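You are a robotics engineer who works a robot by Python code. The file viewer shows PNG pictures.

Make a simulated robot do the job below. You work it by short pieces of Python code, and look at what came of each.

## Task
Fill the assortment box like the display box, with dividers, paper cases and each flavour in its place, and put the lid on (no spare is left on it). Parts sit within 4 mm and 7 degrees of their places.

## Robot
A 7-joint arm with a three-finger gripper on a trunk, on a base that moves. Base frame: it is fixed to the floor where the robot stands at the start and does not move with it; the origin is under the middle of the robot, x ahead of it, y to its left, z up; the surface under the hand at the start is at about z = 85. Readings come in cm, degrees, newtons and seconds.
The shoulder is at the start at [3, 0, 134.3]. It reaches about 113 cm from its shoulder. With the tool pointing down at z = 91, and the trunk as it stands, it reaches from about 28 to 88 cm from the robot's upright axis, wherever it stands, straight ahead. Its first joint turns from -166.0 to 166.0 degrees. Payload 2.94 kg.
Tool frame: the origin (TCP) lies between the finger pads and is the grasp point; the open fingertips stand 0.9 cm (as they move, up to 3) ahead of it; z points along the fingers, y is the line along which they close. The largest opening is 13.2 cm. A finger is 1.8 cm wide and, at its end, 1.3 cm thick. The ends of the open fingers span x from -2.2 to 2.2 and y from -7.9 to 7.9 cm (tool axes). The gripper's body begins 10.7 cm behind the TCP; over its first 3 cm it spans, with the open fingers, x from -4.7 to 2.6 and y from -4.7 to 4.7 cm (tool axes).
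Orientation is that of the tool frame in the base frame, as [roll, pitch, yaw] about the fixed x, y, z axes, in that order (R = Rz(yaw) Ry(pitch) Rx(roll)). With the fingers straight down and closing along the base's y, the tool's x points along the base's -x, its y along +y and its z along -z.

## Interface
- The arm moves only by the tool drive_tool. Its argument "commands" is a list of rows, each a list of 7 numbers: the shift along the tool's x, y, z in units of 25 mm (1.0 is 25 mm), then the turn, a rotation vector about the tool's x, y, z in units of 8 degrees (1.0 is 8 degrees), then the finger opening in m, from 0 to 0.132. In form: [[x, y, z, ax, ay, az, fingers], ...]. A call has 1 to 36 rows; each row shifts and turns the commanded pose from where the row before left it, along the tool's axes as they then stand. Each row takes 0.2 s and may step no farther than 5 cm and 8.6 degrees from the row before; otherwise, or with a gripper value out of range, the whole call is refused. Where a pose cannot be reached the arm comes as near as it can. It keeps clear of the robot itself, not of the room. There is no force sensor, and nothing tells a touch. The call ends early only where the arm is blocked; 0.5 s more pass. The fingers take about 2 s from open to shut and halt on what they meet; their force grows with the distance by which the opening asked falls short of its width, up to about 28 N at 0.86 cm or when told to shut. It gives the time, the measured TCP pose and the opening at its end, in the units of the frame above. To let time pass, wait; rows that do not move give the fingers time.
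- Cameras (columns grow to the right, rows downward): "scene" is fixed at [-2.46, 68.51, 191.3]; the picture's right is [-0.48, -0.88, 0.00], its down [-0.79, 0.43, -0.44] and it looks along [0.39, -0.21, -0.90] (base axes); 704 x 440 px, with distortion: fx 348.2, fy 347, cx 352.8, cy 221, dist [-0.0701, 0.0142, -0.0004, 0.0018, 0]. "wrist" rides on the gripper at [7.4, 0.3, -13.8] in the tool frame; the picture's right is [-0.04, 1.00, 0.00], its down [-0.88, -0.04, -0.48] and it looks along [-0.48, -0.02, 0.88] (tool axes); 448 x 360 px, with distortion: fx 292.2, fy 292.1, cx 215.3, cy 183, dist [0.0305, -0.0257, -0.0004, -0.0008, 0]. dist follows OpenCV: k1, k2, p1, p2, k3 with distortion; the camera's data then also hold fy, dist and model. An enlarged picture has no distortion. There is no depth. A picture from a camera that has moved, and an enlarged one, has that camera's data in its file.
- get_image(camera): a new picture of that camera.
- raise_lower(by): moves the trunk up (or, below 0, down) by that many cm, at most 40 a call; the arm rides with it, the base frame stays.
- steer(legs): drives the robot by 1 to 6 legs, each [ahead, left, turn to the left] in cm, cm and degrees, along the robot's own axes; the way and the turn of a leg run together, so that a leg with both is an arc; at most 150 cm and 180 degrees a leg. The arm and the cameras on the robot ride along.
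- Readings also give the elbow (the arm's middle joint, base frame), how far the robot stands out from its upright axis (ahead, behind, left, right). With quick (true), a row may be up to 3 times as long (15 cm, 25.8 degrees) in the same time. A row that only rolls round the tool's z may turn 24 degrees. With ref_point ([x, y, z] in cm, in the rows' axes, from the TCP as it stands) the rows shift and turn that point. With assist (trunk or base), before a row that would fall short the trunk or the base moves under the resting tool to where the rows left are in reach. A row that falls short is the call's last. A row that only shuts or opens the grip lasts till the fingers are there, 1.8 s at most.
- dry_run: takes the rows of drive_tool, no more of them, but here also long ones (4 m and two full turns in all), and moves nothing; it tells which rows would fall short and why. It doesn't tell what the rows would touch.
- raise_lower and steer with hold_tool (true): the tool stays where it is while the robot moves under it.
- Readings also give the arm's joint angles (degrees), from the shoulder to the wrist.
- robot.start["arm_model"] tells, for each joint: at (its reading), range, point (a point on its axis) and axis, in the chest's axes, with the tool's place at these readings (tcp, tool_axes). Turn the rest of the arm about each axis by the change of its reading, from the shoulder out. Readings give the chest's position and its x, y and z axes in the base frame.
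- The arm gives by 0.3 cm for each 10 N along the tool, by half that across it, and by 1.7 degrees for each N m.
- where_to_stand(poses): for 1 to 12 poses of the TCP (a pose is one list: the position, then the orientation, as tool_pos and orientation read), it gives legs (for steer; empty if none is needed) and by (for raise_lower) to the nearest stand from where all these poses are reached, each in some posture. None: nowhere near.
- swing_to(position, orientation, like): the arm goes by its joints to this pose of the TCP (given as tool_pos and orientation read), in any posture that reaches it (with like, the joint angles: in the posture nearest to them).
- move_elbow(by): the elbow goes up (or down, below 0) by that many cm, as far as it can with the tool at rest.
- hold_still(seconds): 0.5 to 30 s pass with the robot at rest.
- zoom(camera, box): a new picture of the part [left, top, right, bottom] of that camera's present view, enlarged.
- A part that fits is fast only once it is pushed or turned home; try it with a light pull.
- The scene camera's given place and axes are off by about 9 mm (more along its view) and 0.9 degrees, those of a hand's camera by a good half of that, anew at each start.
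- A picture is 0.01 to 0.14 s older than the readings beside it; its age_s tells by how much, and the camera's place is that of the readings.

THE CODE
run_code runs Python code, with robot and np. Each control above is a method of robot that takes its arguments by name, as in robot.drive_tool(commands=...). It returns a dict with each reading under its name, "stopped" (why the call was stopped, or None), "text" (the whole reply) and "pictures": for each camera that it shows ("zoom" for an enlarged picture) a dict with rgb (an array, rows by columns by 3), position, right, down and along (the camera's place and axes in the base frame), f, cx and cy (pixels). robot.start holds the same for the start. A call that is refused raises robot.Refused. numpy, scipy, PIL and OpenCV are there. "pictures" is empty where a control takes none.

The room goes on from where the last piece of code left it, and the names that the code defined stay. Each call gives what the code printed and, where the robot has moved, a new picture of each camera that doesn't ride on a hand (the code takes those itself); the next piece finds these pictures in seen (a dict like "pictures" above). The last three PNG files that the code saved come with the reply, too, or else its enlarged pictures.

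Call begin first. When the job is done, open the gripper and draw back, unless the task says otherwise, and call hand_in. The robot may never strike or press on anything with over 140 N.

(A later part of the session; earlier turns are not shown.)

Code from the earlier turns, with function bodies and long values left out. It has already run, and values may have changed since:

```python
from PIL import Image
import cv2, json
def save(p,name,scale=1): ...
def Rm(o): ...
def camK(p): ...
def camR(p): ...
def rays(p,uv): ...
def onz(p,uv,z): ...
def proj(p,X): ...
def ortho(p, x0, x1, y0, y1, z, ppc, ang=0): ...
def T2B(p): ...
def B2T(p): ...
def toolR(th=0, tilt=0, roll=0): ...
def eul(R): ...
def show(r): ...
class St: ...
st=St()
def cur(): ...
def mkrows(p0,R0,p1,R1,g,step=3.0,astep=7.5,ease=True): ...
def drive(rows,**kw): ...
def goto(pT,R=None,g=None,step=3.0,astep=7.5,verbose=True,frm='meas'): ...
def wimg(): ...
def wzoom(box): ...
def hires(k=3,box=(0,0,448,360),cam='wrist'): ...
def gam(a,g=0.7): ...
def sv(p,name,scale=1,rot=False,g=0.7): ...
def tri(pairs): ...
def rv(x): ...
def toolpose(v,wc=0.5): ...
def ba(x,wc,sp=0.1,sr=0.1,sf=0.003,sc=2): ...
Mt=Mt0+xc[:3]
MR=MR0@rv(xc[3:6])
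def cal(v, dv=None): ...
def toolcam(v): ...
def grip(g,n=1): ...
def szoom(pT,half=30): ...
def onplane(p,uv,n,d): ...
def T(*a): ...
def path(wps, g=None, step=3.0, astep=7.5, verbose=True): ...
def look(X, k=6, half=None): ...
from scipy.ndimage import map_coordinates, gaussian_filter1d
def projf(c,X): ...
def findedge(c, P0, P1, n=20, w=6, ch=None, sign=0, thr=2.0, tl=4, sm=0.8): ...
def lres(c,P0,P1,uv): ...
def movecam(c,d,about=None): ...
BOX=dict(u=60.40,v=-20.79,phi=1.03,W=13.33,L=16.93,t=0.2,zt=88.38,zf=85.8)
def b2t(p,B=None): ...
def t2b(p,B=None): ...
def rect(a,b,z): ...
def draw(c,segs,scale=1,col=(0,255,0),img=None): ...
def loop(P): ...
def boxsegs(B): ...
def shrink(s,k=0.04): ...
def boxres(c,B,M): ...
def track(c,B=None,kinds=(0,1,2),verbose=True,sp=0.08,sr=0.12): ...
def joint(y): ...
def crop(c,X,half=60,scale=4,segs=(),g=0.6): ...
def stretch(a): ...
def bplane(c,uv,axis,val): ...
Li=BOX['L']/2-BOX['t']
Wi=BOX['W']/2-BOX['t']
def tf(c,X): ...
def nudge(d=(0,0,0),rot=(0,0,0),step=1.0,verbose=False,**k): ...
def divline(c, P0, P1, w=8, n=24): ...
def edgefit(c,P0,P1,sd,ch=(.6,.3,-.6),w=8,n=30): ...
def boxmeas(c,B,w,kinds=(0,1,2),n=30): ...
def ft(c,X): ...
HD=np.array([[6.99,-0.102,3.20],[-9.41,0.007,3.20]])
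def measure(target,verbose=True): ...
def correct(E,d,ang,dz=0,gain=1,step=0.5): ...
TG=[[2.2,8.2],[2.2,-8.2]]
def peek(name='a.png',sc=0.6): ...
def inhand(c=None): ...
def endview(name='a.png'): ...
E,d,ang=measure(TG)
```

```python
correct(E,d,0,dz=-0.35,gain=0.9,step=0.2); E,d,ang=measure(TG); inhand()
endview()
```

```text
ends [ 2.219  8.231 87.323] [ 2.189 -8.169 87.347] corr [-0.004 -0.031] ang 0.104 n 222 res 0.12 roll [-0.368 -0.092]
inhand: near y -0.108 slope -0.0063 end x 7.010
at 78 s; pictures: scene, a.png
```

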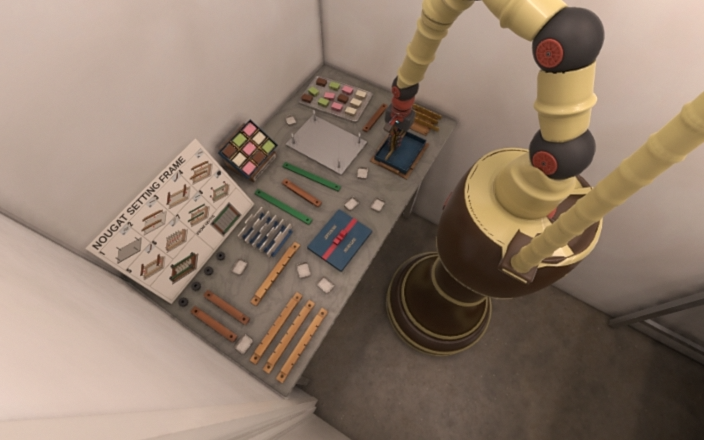

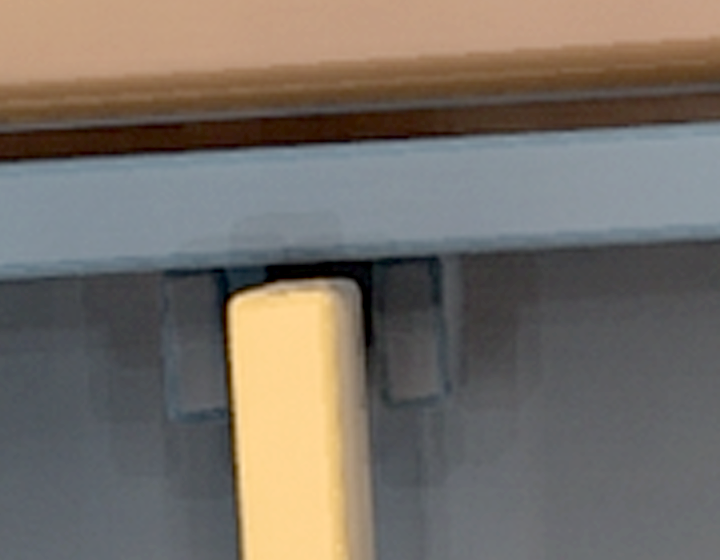

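```python
correct(E,d,0,dz=-0.65,gain=0.7,step=0.3); E,d,ang=measure(TG); inhand()
correct(E,d,0,dz=-(E[:,2].mean()-86.0),gain=0.5,step=0.3); E,d,ang=measure(TG); inhand()
endview()
```

```text
ends [ 2.167  8.222 86.738] [ 2.158 -8.179 86.769] corr [ 0.038 -0.022] ang 0.032 n 216 res 0.10 roll [-0.355 -0.114]
inhand: near y -0.108 slope -0.0064 end x 7.007
ends [ 2.191  8.22  86.061] [ 2.17  -8.18  86.065] corr [ 0.019 -0.02 ] ang 0.074 n 197 res 0.12 roll [-0.284 -0.017]
inhand: near y -0.105 slope -0.0059 end x 6.991
at 81 s; pictures: scene, a.png
```

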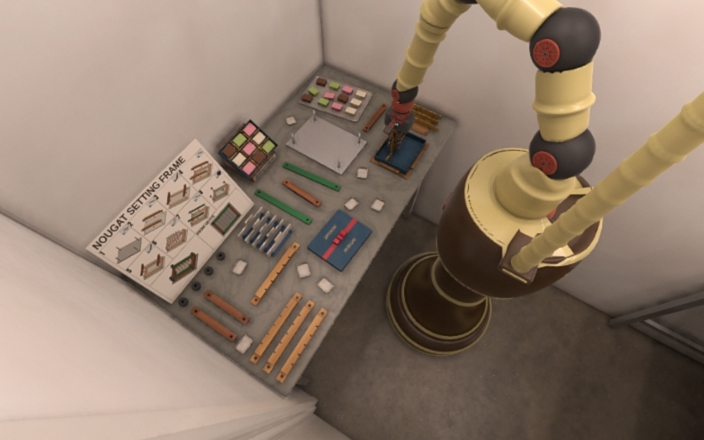

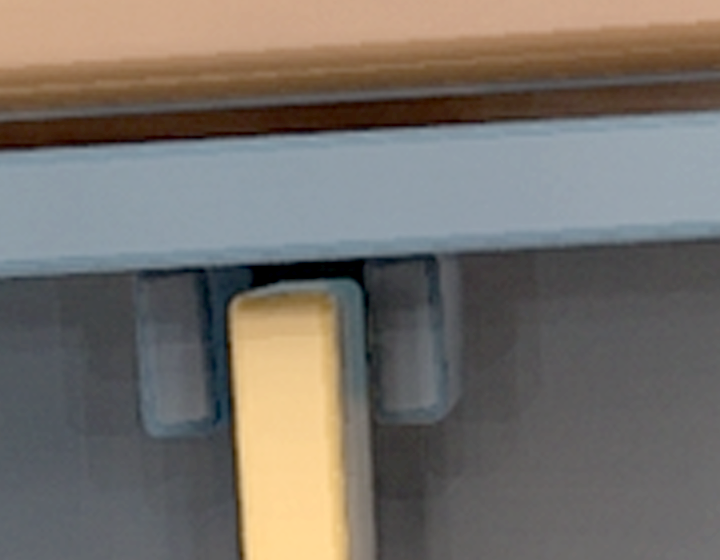

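```python
print(grip(1.8,2)); nudge([0,0,1.5],step=0.5); nudge([0,0,4],step=2)
h=hires(3,(0,0,448,300)); c=track(cal(h)); sv(h,'a.png',0.7)
a,b,wd,da=divline(c,b2t([2.2,7.8,87.95]),b2t([2.2,-7.8,87.95])); print(t2b([a,b]),wd,da)
path([([59.5,-30,97],toolR(1.0)),([59.5,-38.2,92.0],None)])
h=hires(3,(150,0,300,300)); c=cal(h); sv(h,'b.png')
a,b,wd,da=divline(c,[52.8,-38.35,87.66],[68,-38.08,87.66],w=10); print(tf(c,[a,b]),wd,da,c['pt'])
```

```text
1.79
track d [-0.082  0.072  0.011 -0.113  0.026  0.074] n 206 med|r| 0.08 sides [0, 1, 2, 3]
[[ 2.194  7.8   87.95 ]
 [ 2.16  -7.8   87.95 ]] 0.19710996591225646 0.032595322635868826
at [ 59.5 -38.2  92. ] err [-0.163  0.016 -0.05 ] rot [ 0.103 -0.198 -0.2  ] g 1.79 q [ 40.  34.  38.  87.   0.  21. -42.]
[[ 6.56  -0.094  4.264]
 [-8.642 -0.036  4.31 ]] 0.23794682533380107 -0.08254966730616177 [ 59.345 -38.137  91.944]
at 89 s; pictures: scene, a.png, b.png
```

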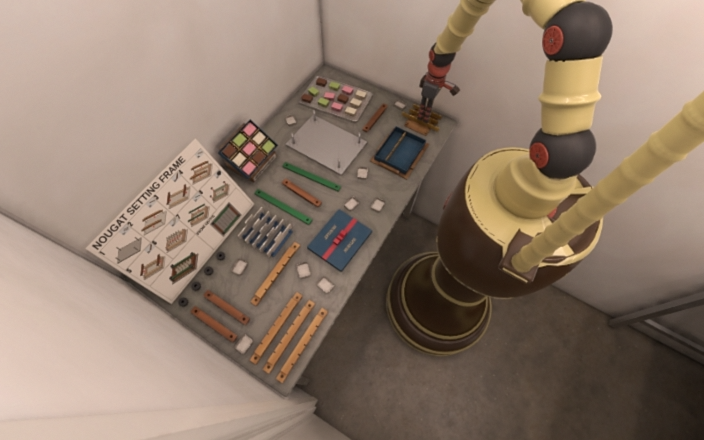

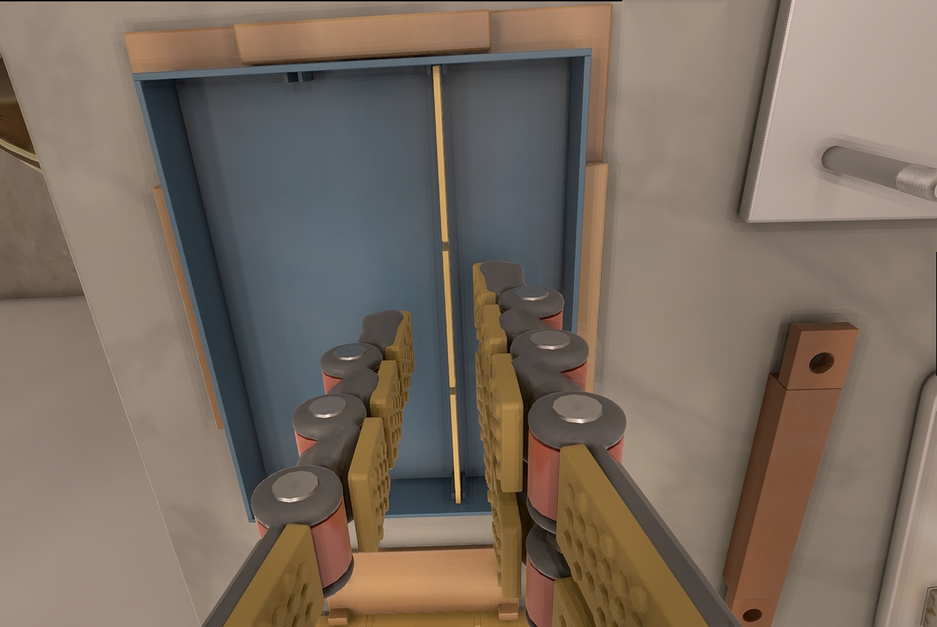

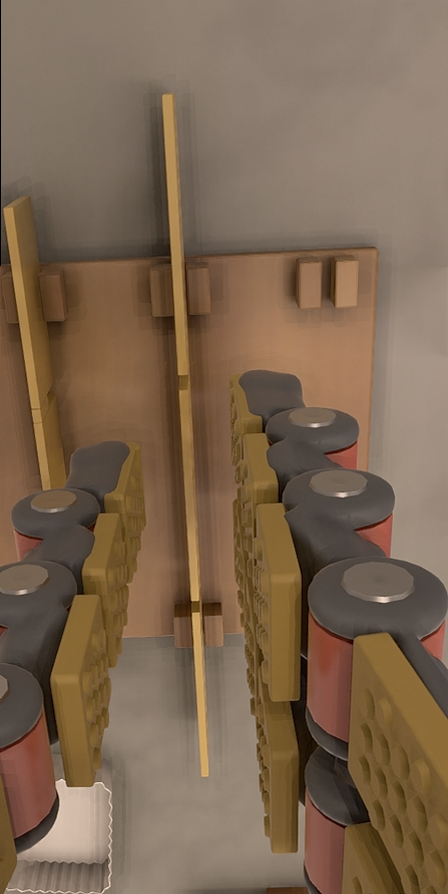

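```python
nudge([0,-0.03,-2.9],verbose=True)
h=hires(3,(150,0,300,300)); c=cal(h)
f=edgefit(toolcam(h),[6.6,-0.15,1.25],[-8,-0.1,1.25],-1,w=10); print(f,c['pt'])
assert abs(f[0][0]+0.15)<0.15
print(grip(0.6,1),grip(0,3))
nudge([0,0,1.2],step=0.4); nudge([0,0,3],step=1.5,verbose=True)
P=b2t([-2.2,1.3,92.3])
path([([59.45,-38,95],None),([P[0],P[1],95],toolR(-90+BOX['phi'])),(P,None)],step=2,astep=6)
h6=hires(6,(190,10,230,310)); tc=toolcam(h6)
q1=crop(tc,[6.9,0,2],(70,70),4); q2=crop(tc,[-9.5,0,1.3],(70,70),4)
Image.fromarray(np.hstack([stretch(q1['rgb']),stretch(q2['rgb'])])).save('b.png')
print('-y top',edgefit(tc,[6.6,-0.19,1.25],[3,-0.17,1.25],-1))
print('+y bottom',edgefit(tc,[6.6,0.0,3.22],[3,0.03,3.22],1))
```

```text
at [ 59.5  -38.23  89.1 ] err [-0.079 -0.049 -0.18 ] rot [ 0.103 -0.198 -0.2  ] g 1.79 q [ 40.  38.  38.  85.   1.  19. -42.]
(array([-0.128, -0.004]), 30, np.float64(0.0011780532600293436)) [ 59.392 -38.262  88.955]
0.58 0.22
at [ 59.5  -38.23  93.3 ] err [-0.135  0.053  0.01 ] rot [ 0.198  0.103 -0.1  ] g 0.22 q [ 40.  33.  37.  88.   0.  22. -42.]
at [ 58.159 -19.534  92.3  ] err [-0.155  0.121 -0.01 ] rot [ 0.095  0.302 -0.258] g 0.22 q [ 22.  24.  45. 101.   0.  10.  67.]
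-y top (array([-0.159, -0.006]), 30, np.float64(0.0003754921474238837))
+y bottom (array([ 0.03 , -0.006]), 30, np.float64(0.0002616989964749662))
at 99 s; pictures: scene, b.png
```

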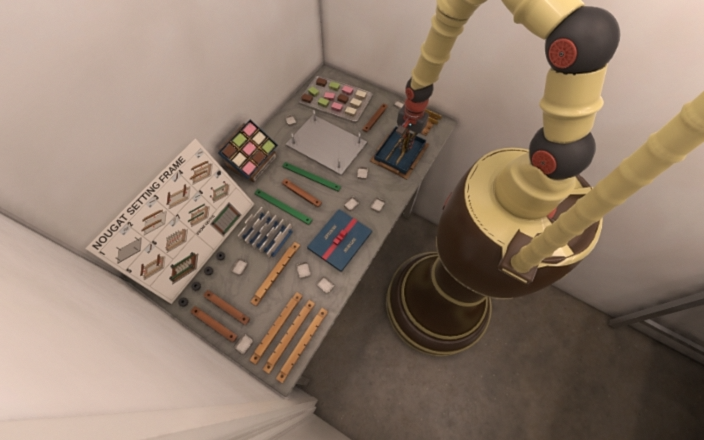

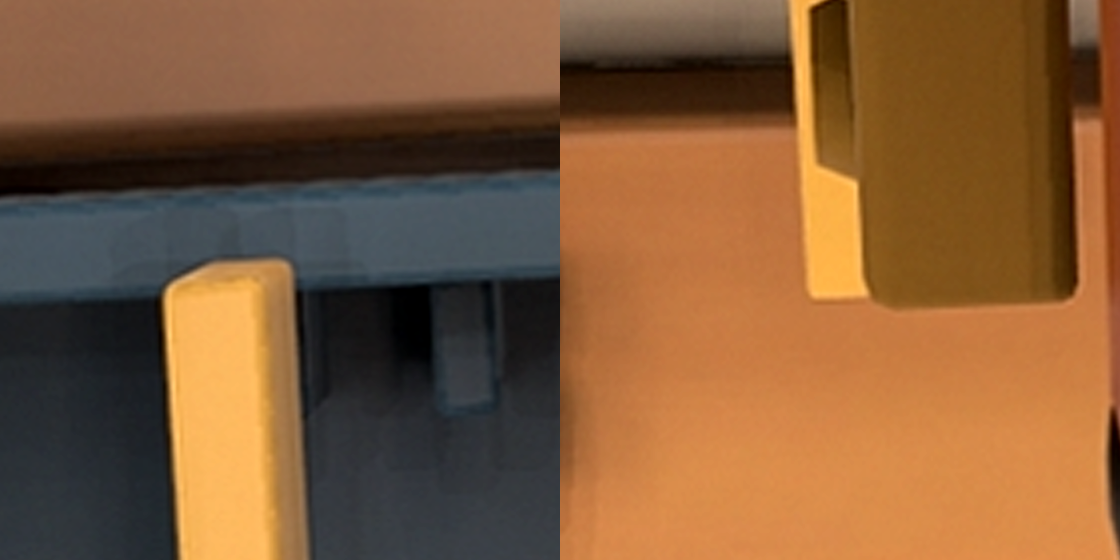

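```python
for zt_ in (1.2,1.23):
    a=onz(q1,[(165,287),(260,278)],zt_); b=onz(q2,[(249,299)],zt_); print(a,b,np.linalg.norm(a[0]-b[0]),onz(q1,[(291,259)],zt_+1.97))
xn=onz(q1,[(291,259)],3.19)[0,0]
HD=np.array([[xn,-0.104,3.19],[xn-16.4,0.003,3.19]])
TG=[[-2.2,8.2],[-2.2,-8.2]]
E,d,ang=measure(TG); inhand()
correct(E,d,ang,dz=-0.15); E,d,ang=measure(TG)
correct(E,d,ang if abs(ang)>0.2 else 0,dz=-(E[:,2].min()-88.62),gain=0.8); E,d,ang=measure(TG); inhand()
endview()
```

```text
[[ 6.912 -0.194  1.2  ]
 [ 6.919 -0.012  1.2  ]] [[-9.465 -0.092  1.2  ]] 16.377248194556646 [[ 6.918 -0.011  3.17 ]]
[[ 6.911 -0.195  1.23 ]
 [ 6.919 -0.013  1.23 ]] [[-9.499 -0.093  1.23 ]] 16.410118509987644 [[ 6.918 -0.012  3.2  ]]
ends [-2.403  8.353 89.017] [-2.338 -8.048 89.025] corr [ 0.17  -0.152] ang -0.226 n 210 res 0.08 roll [-0.376 -0.036]
inhand: near y -0.109 slope -0.0063 end x 6.947
ends [-2.192  8.192 88.93 ] [-2.122 -8.208 88.946] corr [-0.043  0.008] ang -0.243 n 210 res 0.06 roll [-0.337 -0.061]
ends [-2.246  8.174 88.616] [-2.175 -8.226 88.63 ] corr [0.011 0.026] ang -0.247 n 211 res 0.06 roll [-0.346 -0.059]
inhand: near y -0.108 slope -0.0062 end x 6.948
at 101 s; pictures: scene, a.png
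```

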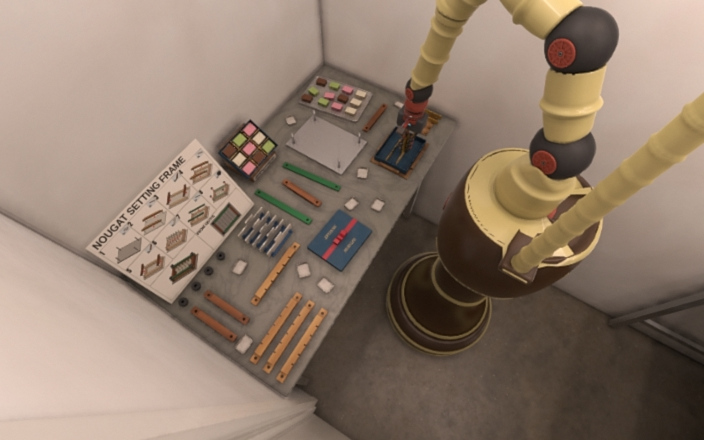

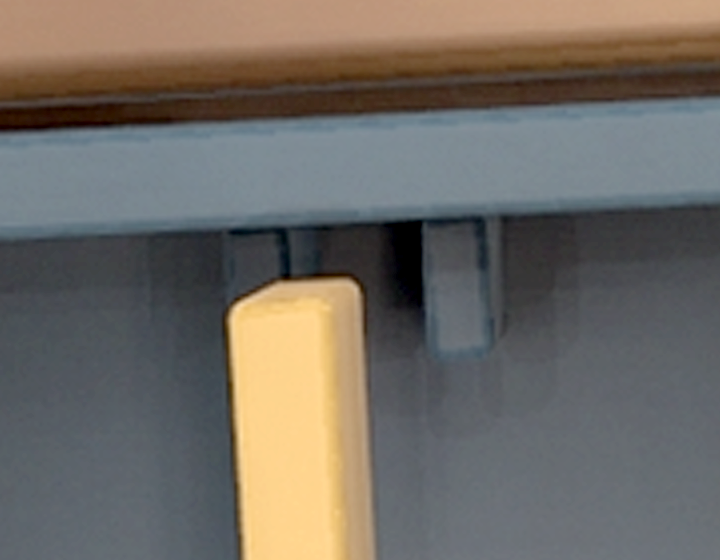

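```python
correct(E,d,-0.1,dz=-0.45,gain=0.8); E,d,ang=measure(TG); inhand()
correct(E,d,0,dz=-(E[:,2].min()-87.7),gain=0.7); E,d,ang=measure(TG); inhand()
endview()
```

```text
ends [-2.185  8.202 88.136] [-2.258 -8.199 88.145] corr [ 0.021 -0.001] ang 0.254 n 207 res 0.06 roll [-0.413 -0.037]
inhand: near y -0.108 slope -0.0063 end x 6.946
ends [-2.098  8.208 87.73 ] [-2.214 -8.192 87.739] corr [-0.044 -0.008] ang 0.406 n 207 res 0.06 roll [-0.43  -0.038]
inhand: near y -0.108 slope -0.0062 end x 6.946
at 104 s; pictures: scene, a.png
```

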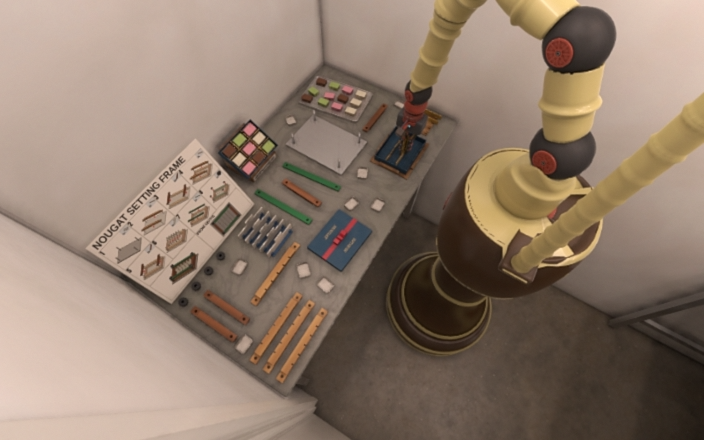

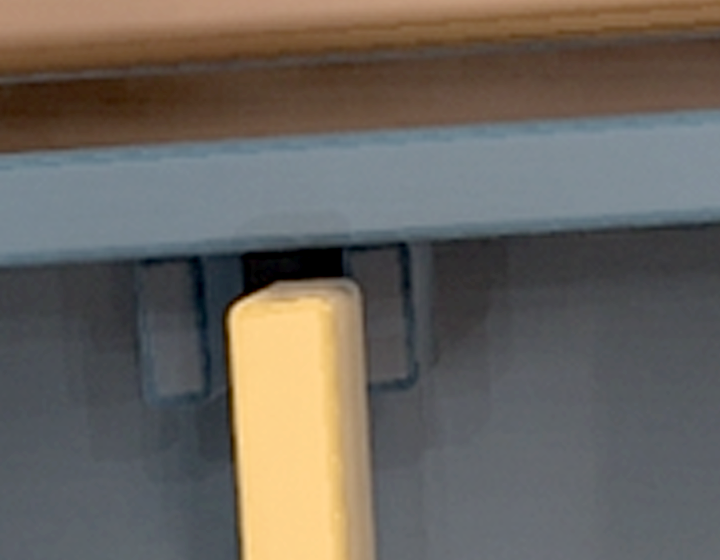

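```python
print(st.c['d'])
z=szoom(b2t([0,-4,87]),37); sv(z,'a.png',2)
h6=hires(6,(190,250,230,310)); c6=movecam(cal(h6),st.c['d'])
q=crop(c6,b2t([-2.2,-8.3,88.4]),(110,80),4)
E3=ft(st.c,HD); segs=loop(b2t(rect(Wi,Li,88.47)))+loop(b2t(rect(Wi+0.187,Li+0.187,88.47)))
Image.fromarray(draw(q,segs)).save('b.png')
peek('c.png',1)
```

```text
[ 0.025  0.091  0.018 -0.133  0.062  0.019]
at 104 s; pictures: a.png, b.png, c.png
```

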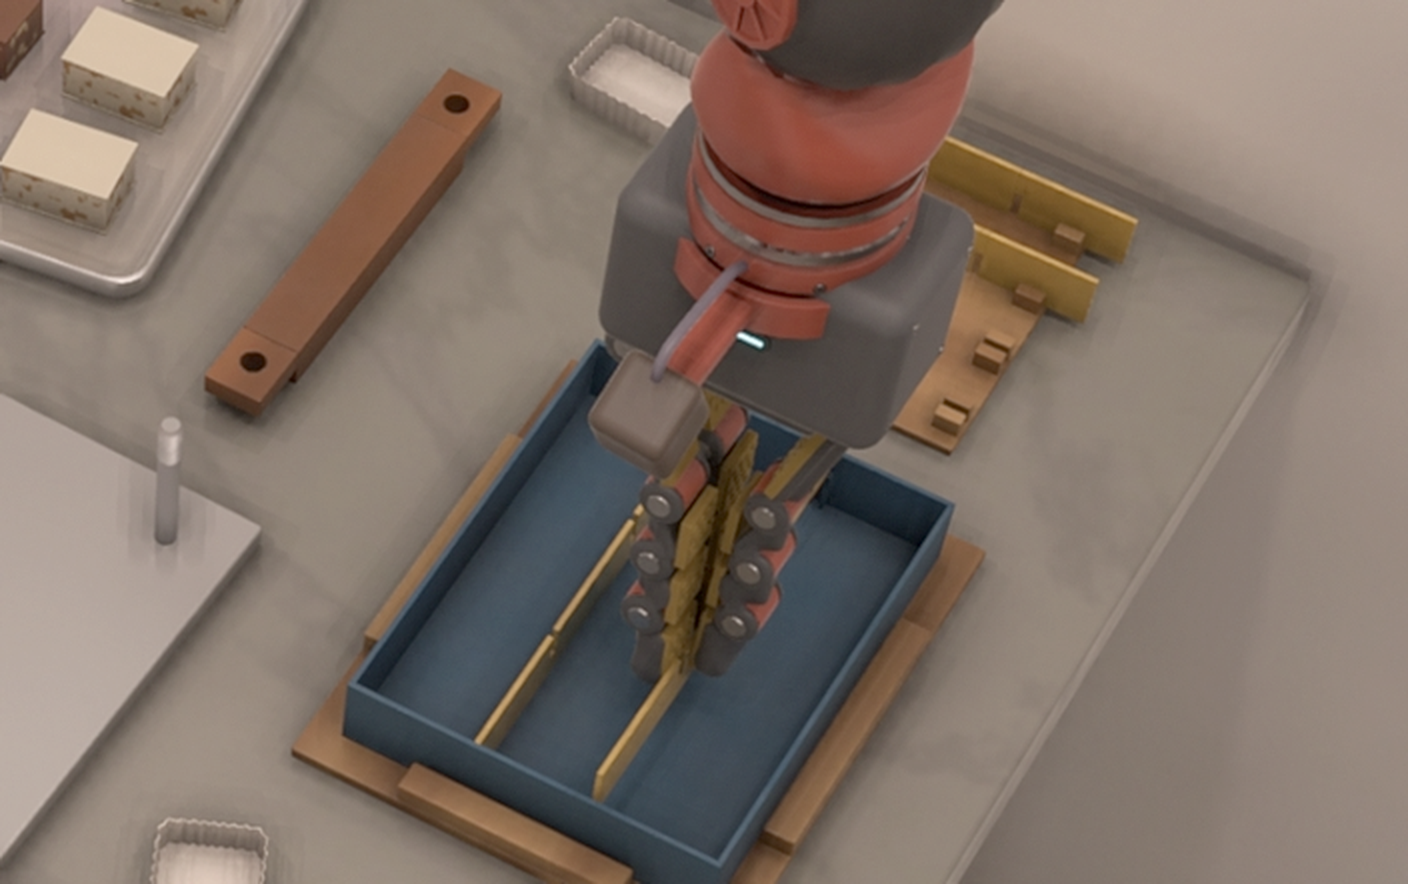

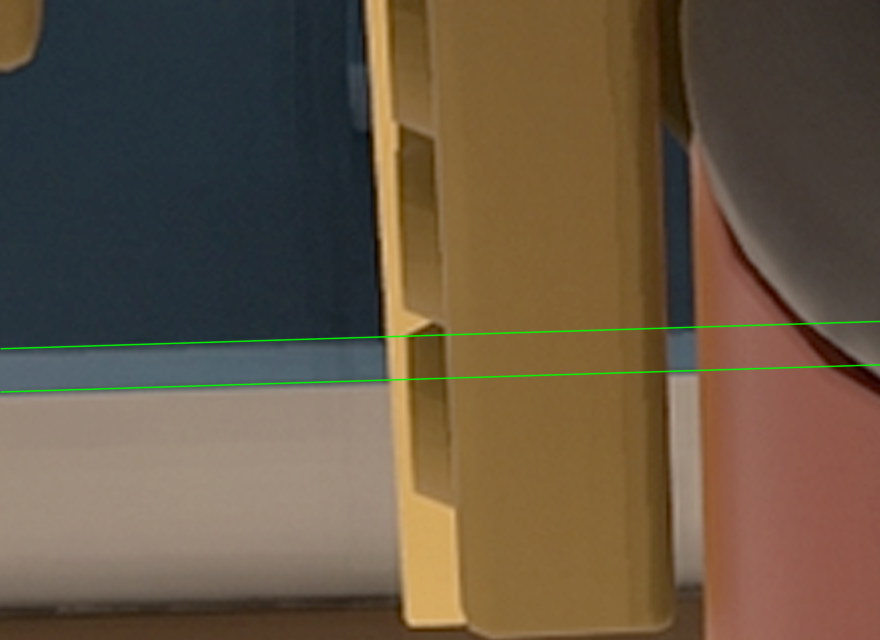

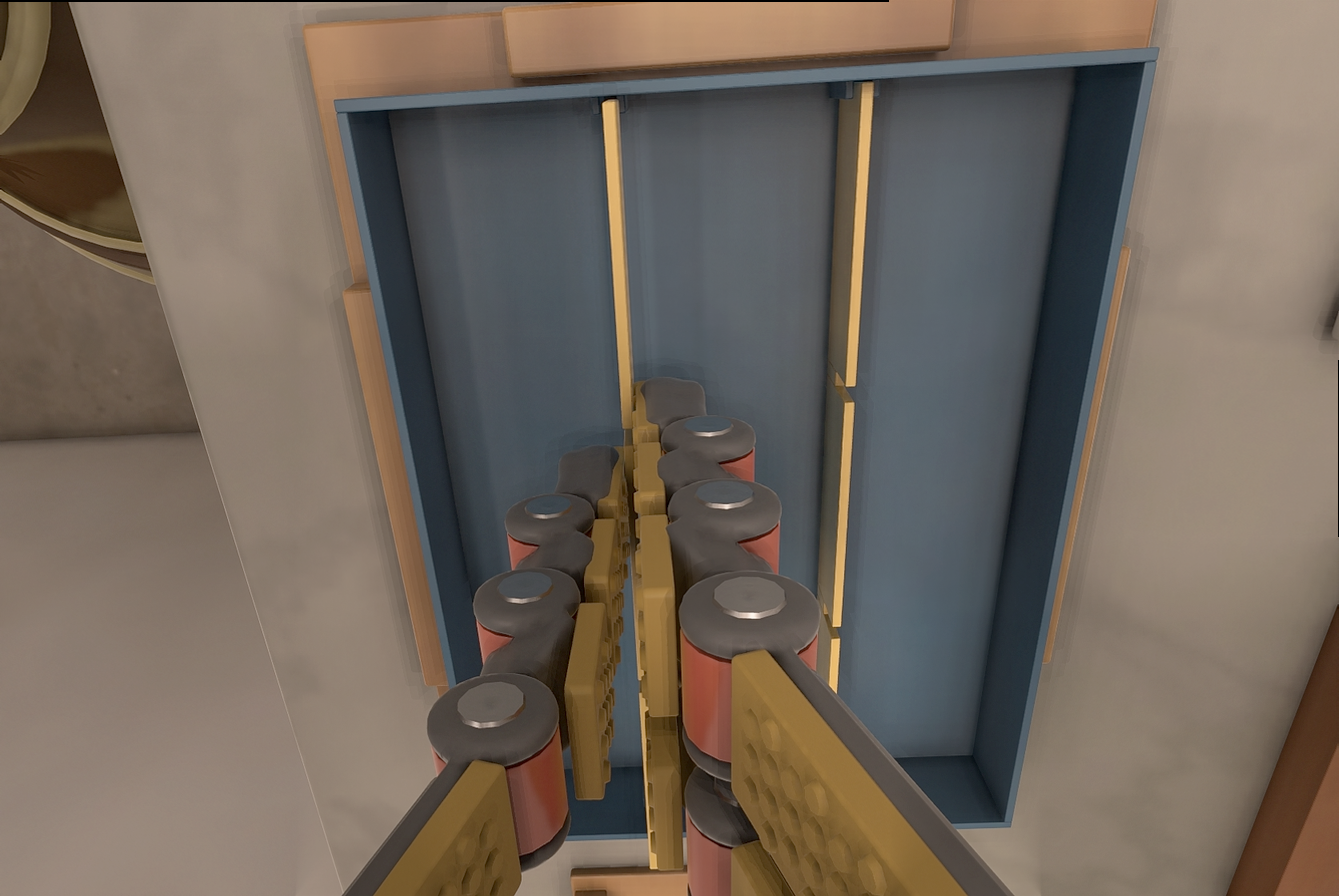

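```python
correct(E,d,0.35,gain=1); E,d,ang=measure(TG); inhand()
if ang>0.3: correct(E,d*0.5,0.15); E,d,ang=measure(TG); inhand()
endview()
```

```text
ends [-2.22   8.264 87.719] [-2.191 -8.136 87.848] corr [ 0.006 -0.064] ang -0.101 n 212 res 0.06 roll [-0.199 -0.452]
inhand: near y -0.108 slope -0.0063 end x 6.941
at 105 s; pictures: scene, a.png
```

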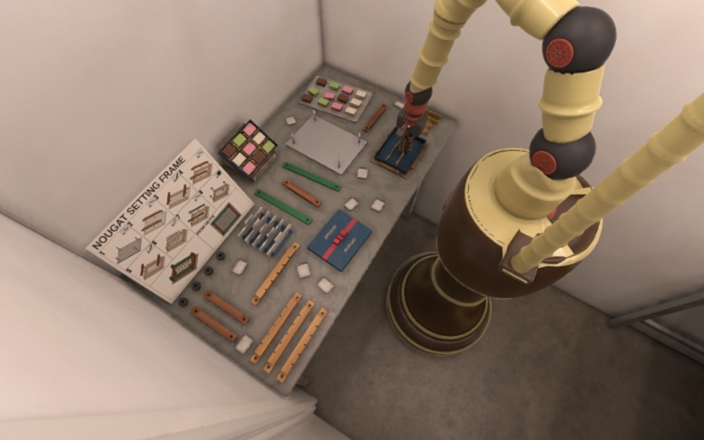

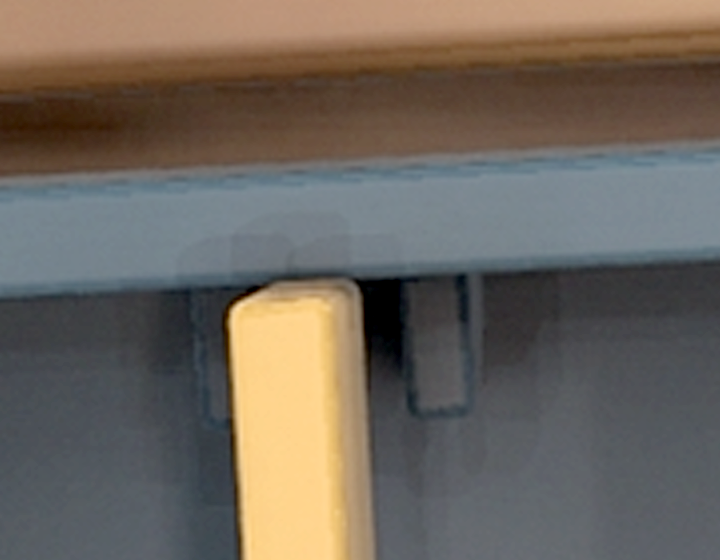

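```python
correct(E,d*[1,0.3],0,dz=-0.45,step=0.2); E,d,ang=measure(TG); inhand()
endview()
```

```text
ends [-2.23   8.159 87.197] [-2.196 -8.241 87.322] corr [0.013 0.041] ang -0.119 n 204 res 0.08 roll [-0.174 -0.443]
inhand: near y -0.108 slope -0.0063 end x 6.927
at 106 s; pictures: scene, a.png
```

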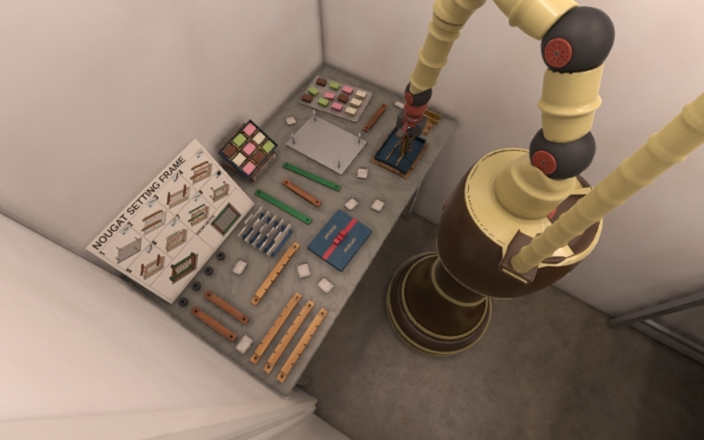

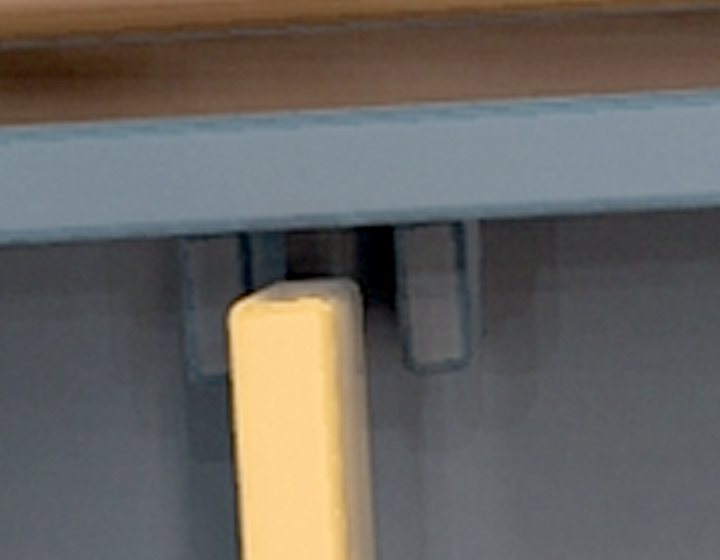

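```python
correct(E,d,0,dz=-0.6,gain=0.5,step=0.3); E,d,ang=measure(TG); inhand()
correct(E,d,0,dz=-(E[:,2].min()-86.08),gain=0.5,step=0.3); E,d,ang=measure(TG); inhand()
if E[:,2].max()<86.4:
    print(grip(1.8,2)); nudge([0,0,1.5],step=0.5); nudge([0,0,4],step=2)
    path([([58,-20.8,98],toolR(1))],g=1.8)
    h=hires(3); c=track(cal(h)); sv(h,'a.png')
```

```text
ends [-2.217  8.186 86.695] [-2.203 -8.214 86.818] corr [0.01  0.014] ang -0.050 n 198 res 0.09 roll [-0.253 -0.433]
inhand: near y -0.108 slope -0.0063 end x 6.924
ends [-2.165  8.195 86.027] [-2.155 -8.204 86.151] corr [-0.04   0.005] ang -0.037 n 191 res 0.11 roll [-0.205 -0.439]
inhand: near y -0.107 slope -0.0062 end x 6.911
1.81
at [ 58.  -20.8  98. ] err [-0.063 -0.029  0.03 ] rot [ 0.202 -0.097 -0.1  ] g 1.81 q [ 24.  17.  42. 105.   0.  15. -26.]
track d [-0.032  0.145 -0.112  0.043 -0.033 -0.112] n 230 med|r| 0.06 sides [0, 1, 2, 3]
at 116 s; pictures: scene, a.png
```

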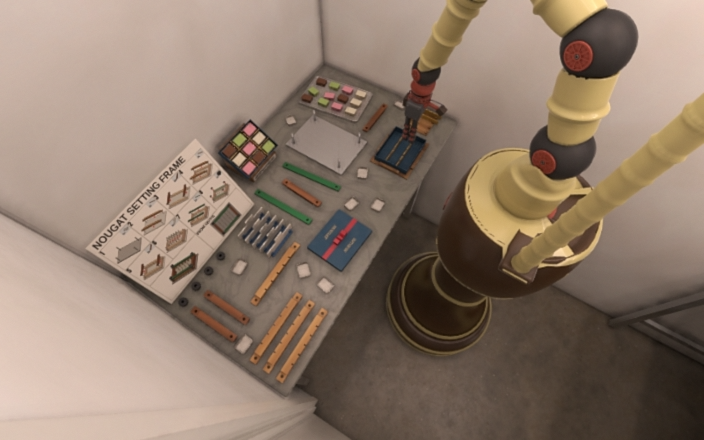

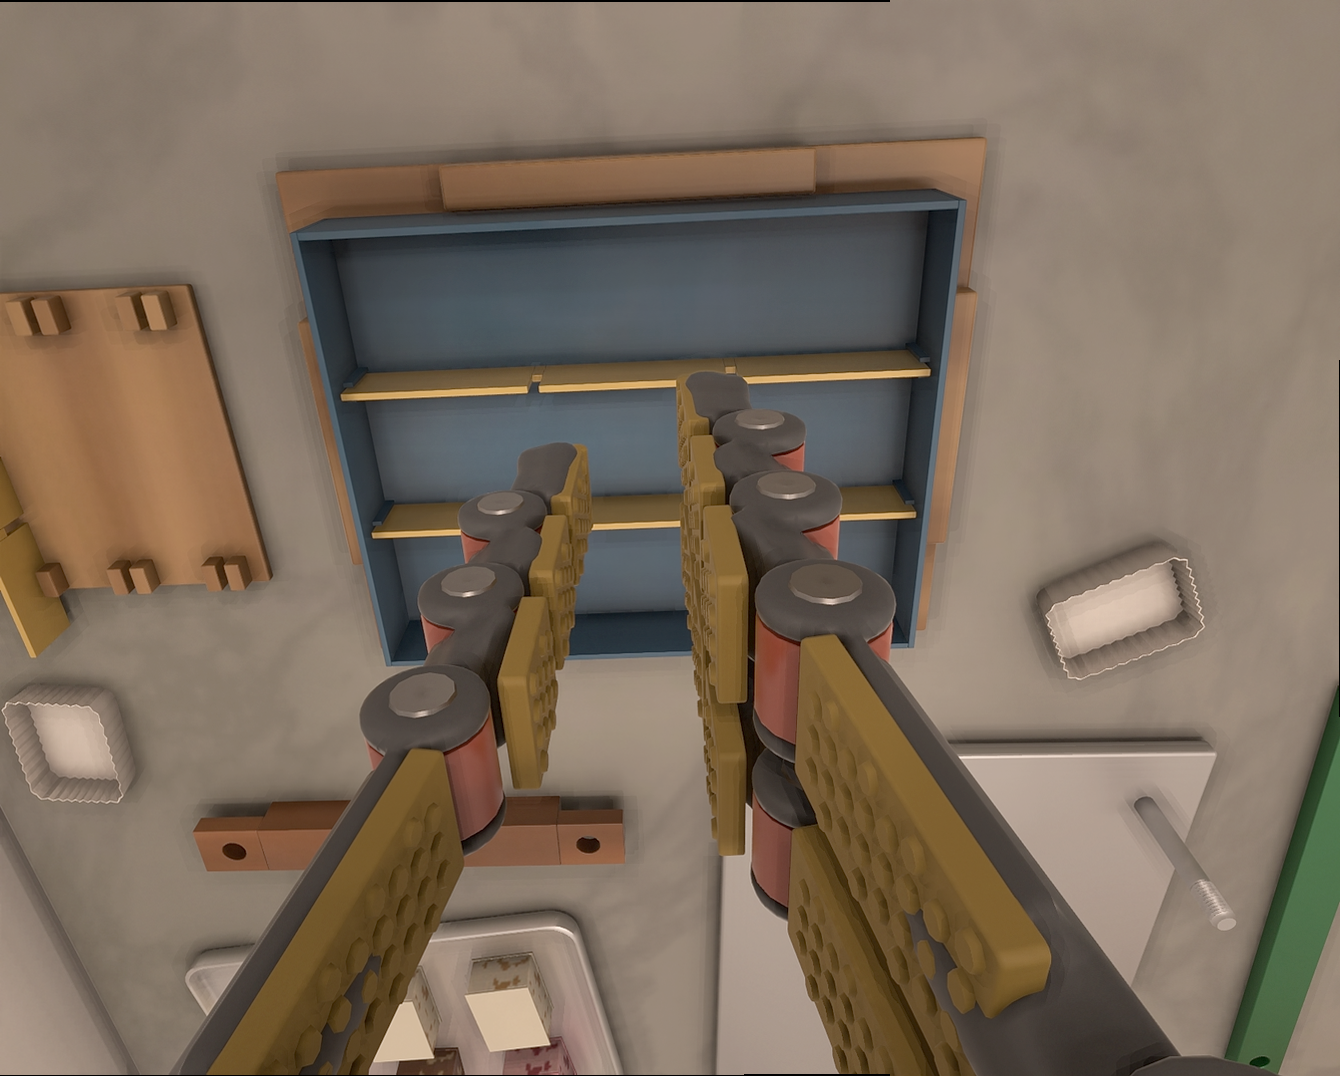

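```python
BOX['v']-=0.12
grip(13.2,2); path([([60,-20.9,95],toolR(1))])
h=hires(3); c=track(cal(h)); sv(h,'a.png',0.8); cA=c
h6=look(b2t(rect(2.6,3.3,87.95)),6); c6=movecam(cal(h6),c['d'])
def orthob(c,x0,x1,y0,y1,z,ppc=100):
    # box-frame top view: columns = by (ascending), rows = bx (ascending)
    xs=np.arange(x0,x1,1/ppc); ys=np.arange(y0,y1,1/ppc); Y,X=np.meshgrid(ys,xs)
    uv=projf(c,b2t(np.stack([X,Y,np.full_like(X,z)],-1).reshape(-1,3))).reshape(X.shape+(2,)).astype(np.float32)
    return cv2.remap(np.asarray(c['rgb']),uv[...,0],uv[...,1],cv2.INTER_CUBIC)
def slots(c6,z=87.95):
    out={}
    for sx in (-1,1):
        for sy in (-1,1):
            o=orthob(c6,sx*2.2-0.4,sx*2.2+0.4,sy*2.78-0.5,sy*2.78+0.5,z,400).astype(float)
            m=o[...,0]+o[...,1]-o[...,2]
            col=np.r_[m[:,:80].T,m[:,-80:].T].mean(0); g=gaussian_filter1d(col,3,order=1)
            k1=np.argmin(g[120:])+120; k0=k1-100+np.argmax(g[k1-100:k1-50])
            row=m[k1-30:k1-8].mean(0); g2=gaussian_filter1d(row,3,order=1); j0=np.argmin(g2[80:200])+80; j1=np.argmax(g2[200:320])+200
            out[sx,sy]=(sx*2.2-0.4+(k1/400)-0.095,sy*2.78-0.5+(j0+j1)/800,(j1-j0)/400,(k1-k0)/400)
            print(sx,sy,np.array(out[sx,sy]))
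    return out
SL=slots(c6)
sv(orthob(c6,-3,3,-3.6,3.6,87.95,150),'b.png')
print('ends',t2b(onz(c,[(0,0)],87.95)))
```

```text
at [ 60.  -20.9  95. ] err [-0.246 -0.043 -0.13 ] rot [-0.202  0.097 -0.1  ] g 13.2 q [ 23.  22.  43. 100.  -1.  14. -24.]
track d [-0.006  0.022 -0.005 -0.015 -0.016 -0.105] n 287 med|r| 0.09 sides [0, 1, 2, 3]
-1 -1 [-2.17  -2.819  0.323  0.195]
-1 1 [-2.163  2.772  0.32   0.195]
1 -1 [ 2.205 -2.781  0.323  0.193]
1 1 [2.215 2.812 0.32  0.188]
ends [[ -9.826 -12.447  87.95 ]]
at 119 s; pictures: scene, a.png, b.png
```

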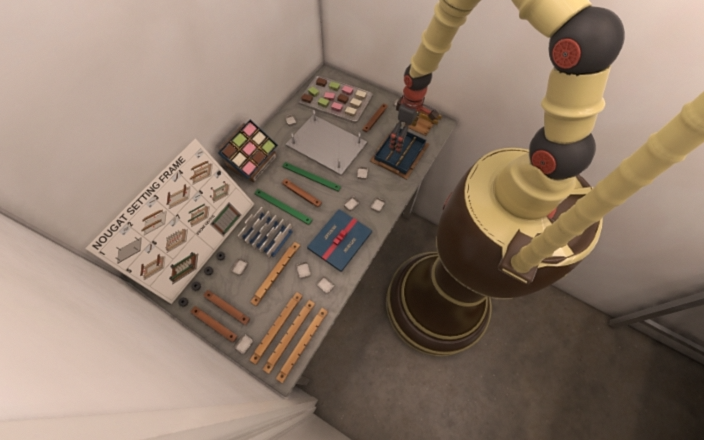

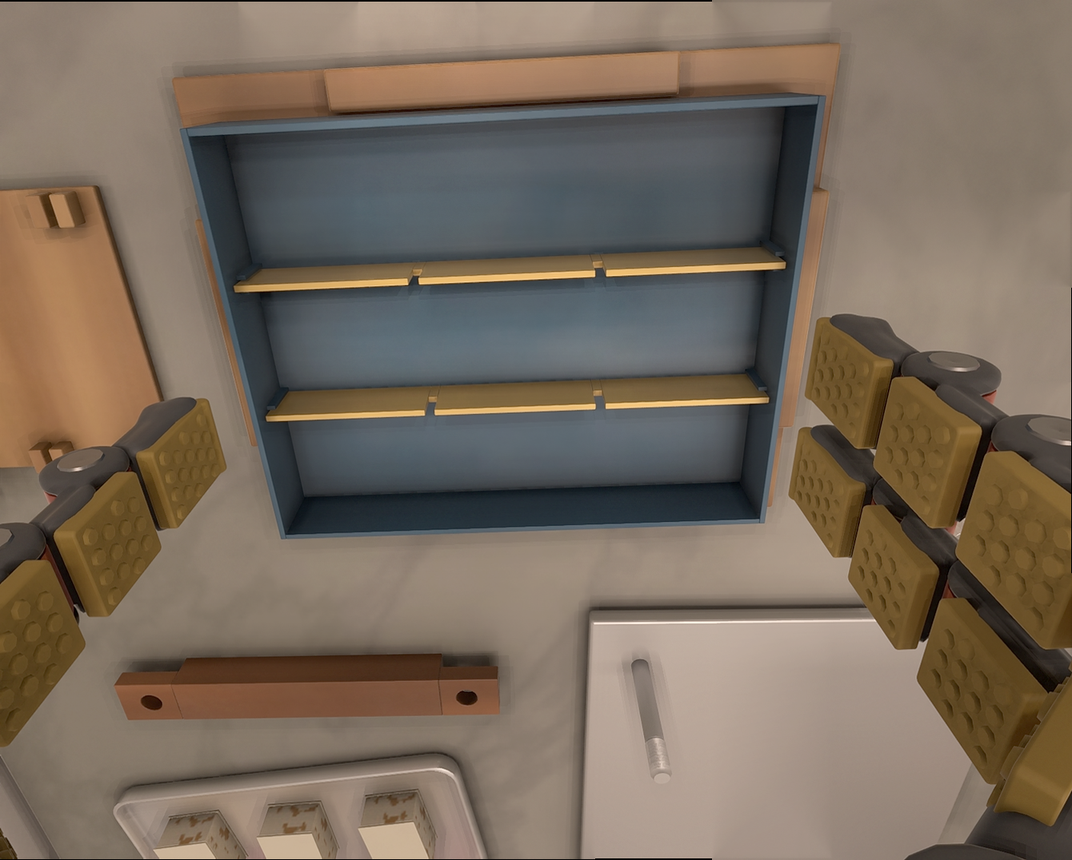

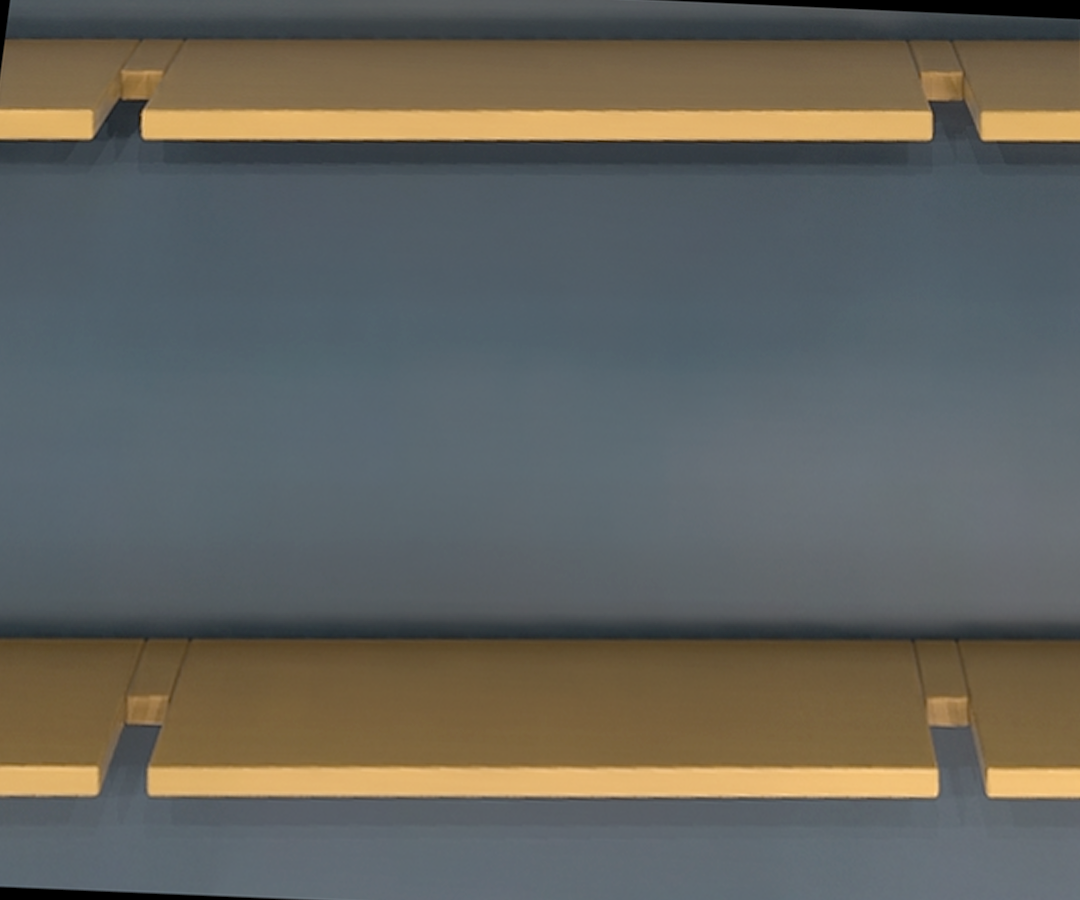

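```python
path([([60,-20.9,97],None)],g=1.8); grip(1.8)
path([([60.9,-41.4,95],toolR(1.0)),([60.9,-41.4,92],None)],step=2)
h=hires(3,(150,0,300,300)); c=cal(h); sv(h,'b.png')
zt_=c['pt'][2]-87.66
f=edgefit(toolcam(h),[6,-0.15,zt_],[-6,-0.1,zt_],-1,w=12); print(f,c['pt'])
def endx(tc,x,y,z,w=14):
    e=findedge(tc,[x,y-0.03,z],[x,y+0.03,z],3,w,ch=(.6,.3,-.6),tl=1); return onz(tc,e[:,1:],z)[:,0].mean() if len(e) else np.nan
print(endx(toolcam(h),6.41,f[0][0]+0.095+6.4*f[0][1],zt_),endx(toolcam(h),-6.41,f[0][0]+0.095-6.4*f[0][1],zt_))
```

```text
at [ 60.  -20.9  97. ] err [-0.146  0.13  -0.07 ] rot [ 0.2    0.003 -0.1  ] g 7.16 q [ 23.  20.  42. 102.   1.  16. -25.]
at [ 60.9 -41.4  92. ] err [-0.061  0.016  0.01 ] rot [ 0.298  0.105 -0.1  ] g 1.86 q [ 42.  37.  36.  82.   0.  24. -43.]
(array([-0.131, -0.003]), 30, np.float64(0.0012239655786069753)) [ 60.812 -41.374  92.041]
6.52079985345618 -6.3966787858862455
at 125 s; pictures: scene, b.png
```

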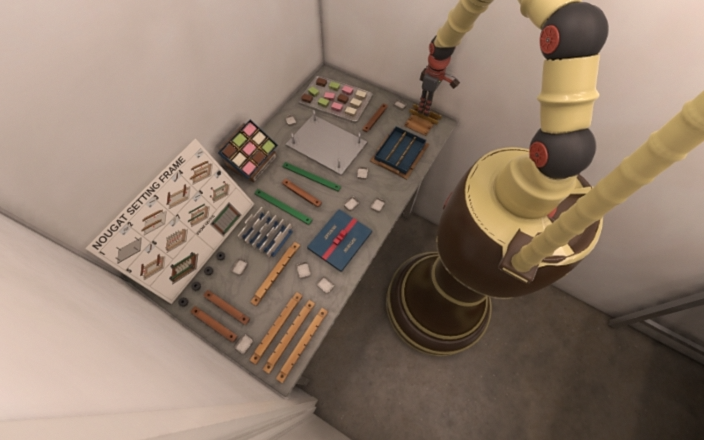

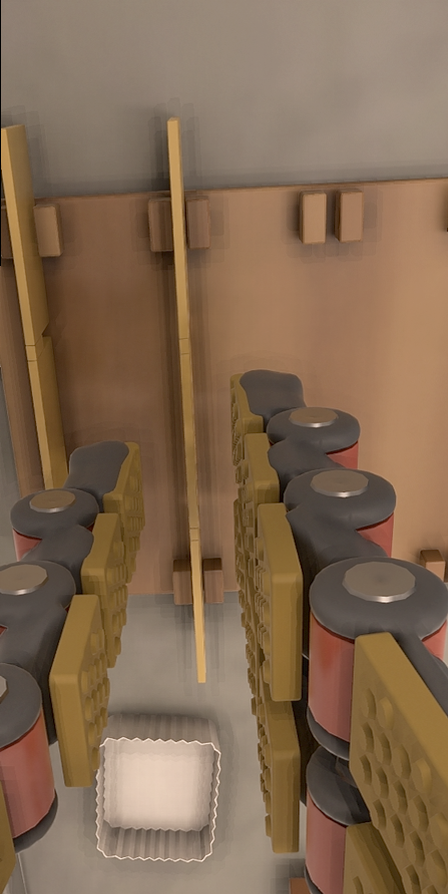

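```python
nudge([0,0,-2.35],verbose=True)
print(grip(0.6,1),grip(0,3))
nudge([0,0,1.2],step=0.4); nudge([0,0,3],step=1.5,verbose=True)
P=b2t([0.1,2.8,92.9])
path([([60.9,-41.4,95],None),([P[0],P[1],95],toolR(BOX['phi']+0.3)),(P,None)],step=2,astep=6)
h6=hires(6,(190,10,230,290)); tc=toolcam(h6)
q1=crop(tc,[6.4,0,2.5],(70,70),4); q2=crop(tc,[-6.4,0,1.8],(70,70),4)
Image.fromarray(np.hstack([stretch(q1['rgb']),stretch(q2['rgb'])])).save('b.png')
print('-y top',edgefit(tc,[6.1,-0.19,1.8],[3,-0.17,1.8],-1))
print('+y bottom',edgefit(tc,[6.1,0.0,3.77],[3,0.03,3.77],1))
h=hires(3,(0,0,448,300)); sv(h,'a.png')
```

```text
at [ 60.9  -41.4   89.65] err [-0.145  0.111 -0.17 ] rot [ 0.298  0.105 -0.1  ] g 1.86 q [ 42.  40.  37.  81.   0.  23. -43.]
0.68 0.15
at [ 60.9  -41.4   93.85] err [ 0.02   0.096 -0.04 ] rot [ 0.097  0.202 -0.1  ] g 0.0 q [ 42.  35.  36.  84.   0.  26. -43.]
at [ 60.431 -18.112  92.9  ] err [ 0.024  0.124 -0.05 ] rot [-0.105  0.197  0.142] g 0.0 q [ 19.  25.  44.  99.  -1.  12. -20.]
-y top (array([-0.029, -0.023]), 2, np.float64(0.0))
Traceback (most recent call last):
  File "code41", line 11, in <module>
    print('+y bottom',edgefit(tc,[6.1,0.0,3.77],[3,0.03,3.77],1))
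                      ~~~~~~~^^^^^^^^^^^^^^^^^^^^^^^^^^^^^^^^^^^
  File "code24", line 7, in edgefit
    e=findedge(c,P0,P1,n,w,ch=ch,sign=sg,thr=3); X=onz(c,e[:,1:],P0[2])
                                                   ~~~^^^^^^^^^^^^^^^^^
  File "code3", line 16, in onz
    r=rays(p,uv); o=np.asarray(p['position'],float)
  File "code3", line 13, in rays
    n=cv2.undistortPointsIter(uv,camK(p),d,None,None,(3,50,1e-9)).reshape(-1,2)
      ~~~~~~~~~~~~~~~~~~~~~~~^^^^^^^^^^^^^^^^^^^^^^^^^^^^^^^^^^^^
cv2.error: OpenCV(4.12.0) /io/opencv/modules/calib3d/src/undistort.dispatch.cpp:347: error: (-215:Assertion failed) CV_IS_MAT(_src) && CV_IS_MAT(_dst) && (_src->rows == 1 || _src->cols == 1) && (_dst->rows == 1 || _dst->cols == 1) && _src->cols + _src->rows - 1 == _dst->rows + _dst->cols - 1 && (CV_MAT_TYPE(_src->type) == CV_32FC2 || CV_MAT_TYPE(_src->type) == CV_64FC2) && (CV_MAT_TYPE(_dst->type) == CV_32FC2 || CV_MAT_TYPE(_dst->type) == CV_64FC2) in function 'cvUndistortPointsInternal'
at 136 s; pictures: scene, b.png
```

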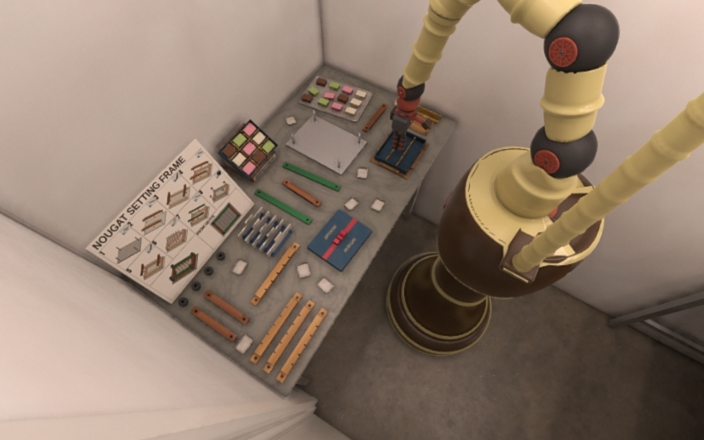

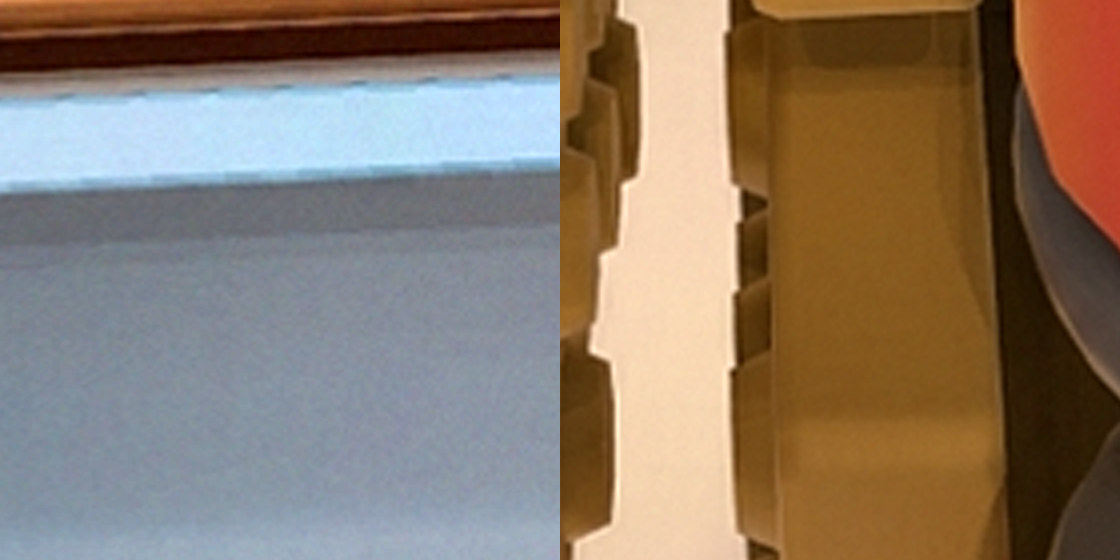

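```python
z=szoom([60.8,-39,87],30); sv(z,'a.png',2)
path([([60.4,-22,97],None),([60.4,-31,96],toolR(-89))],g=8)
h=hires(3); c=cal(h); sv(h,'b.png')
```

```text
at [ 60.4 -31.   96. ] err [ 0.036 -0.082 -0.1  ] rot [0.096 0.202 0.   ] g 8.0 q [33. 26. 40. 93. -0. 20. 56.]
at 140 s; pictures: scene, a.png, b.png
```

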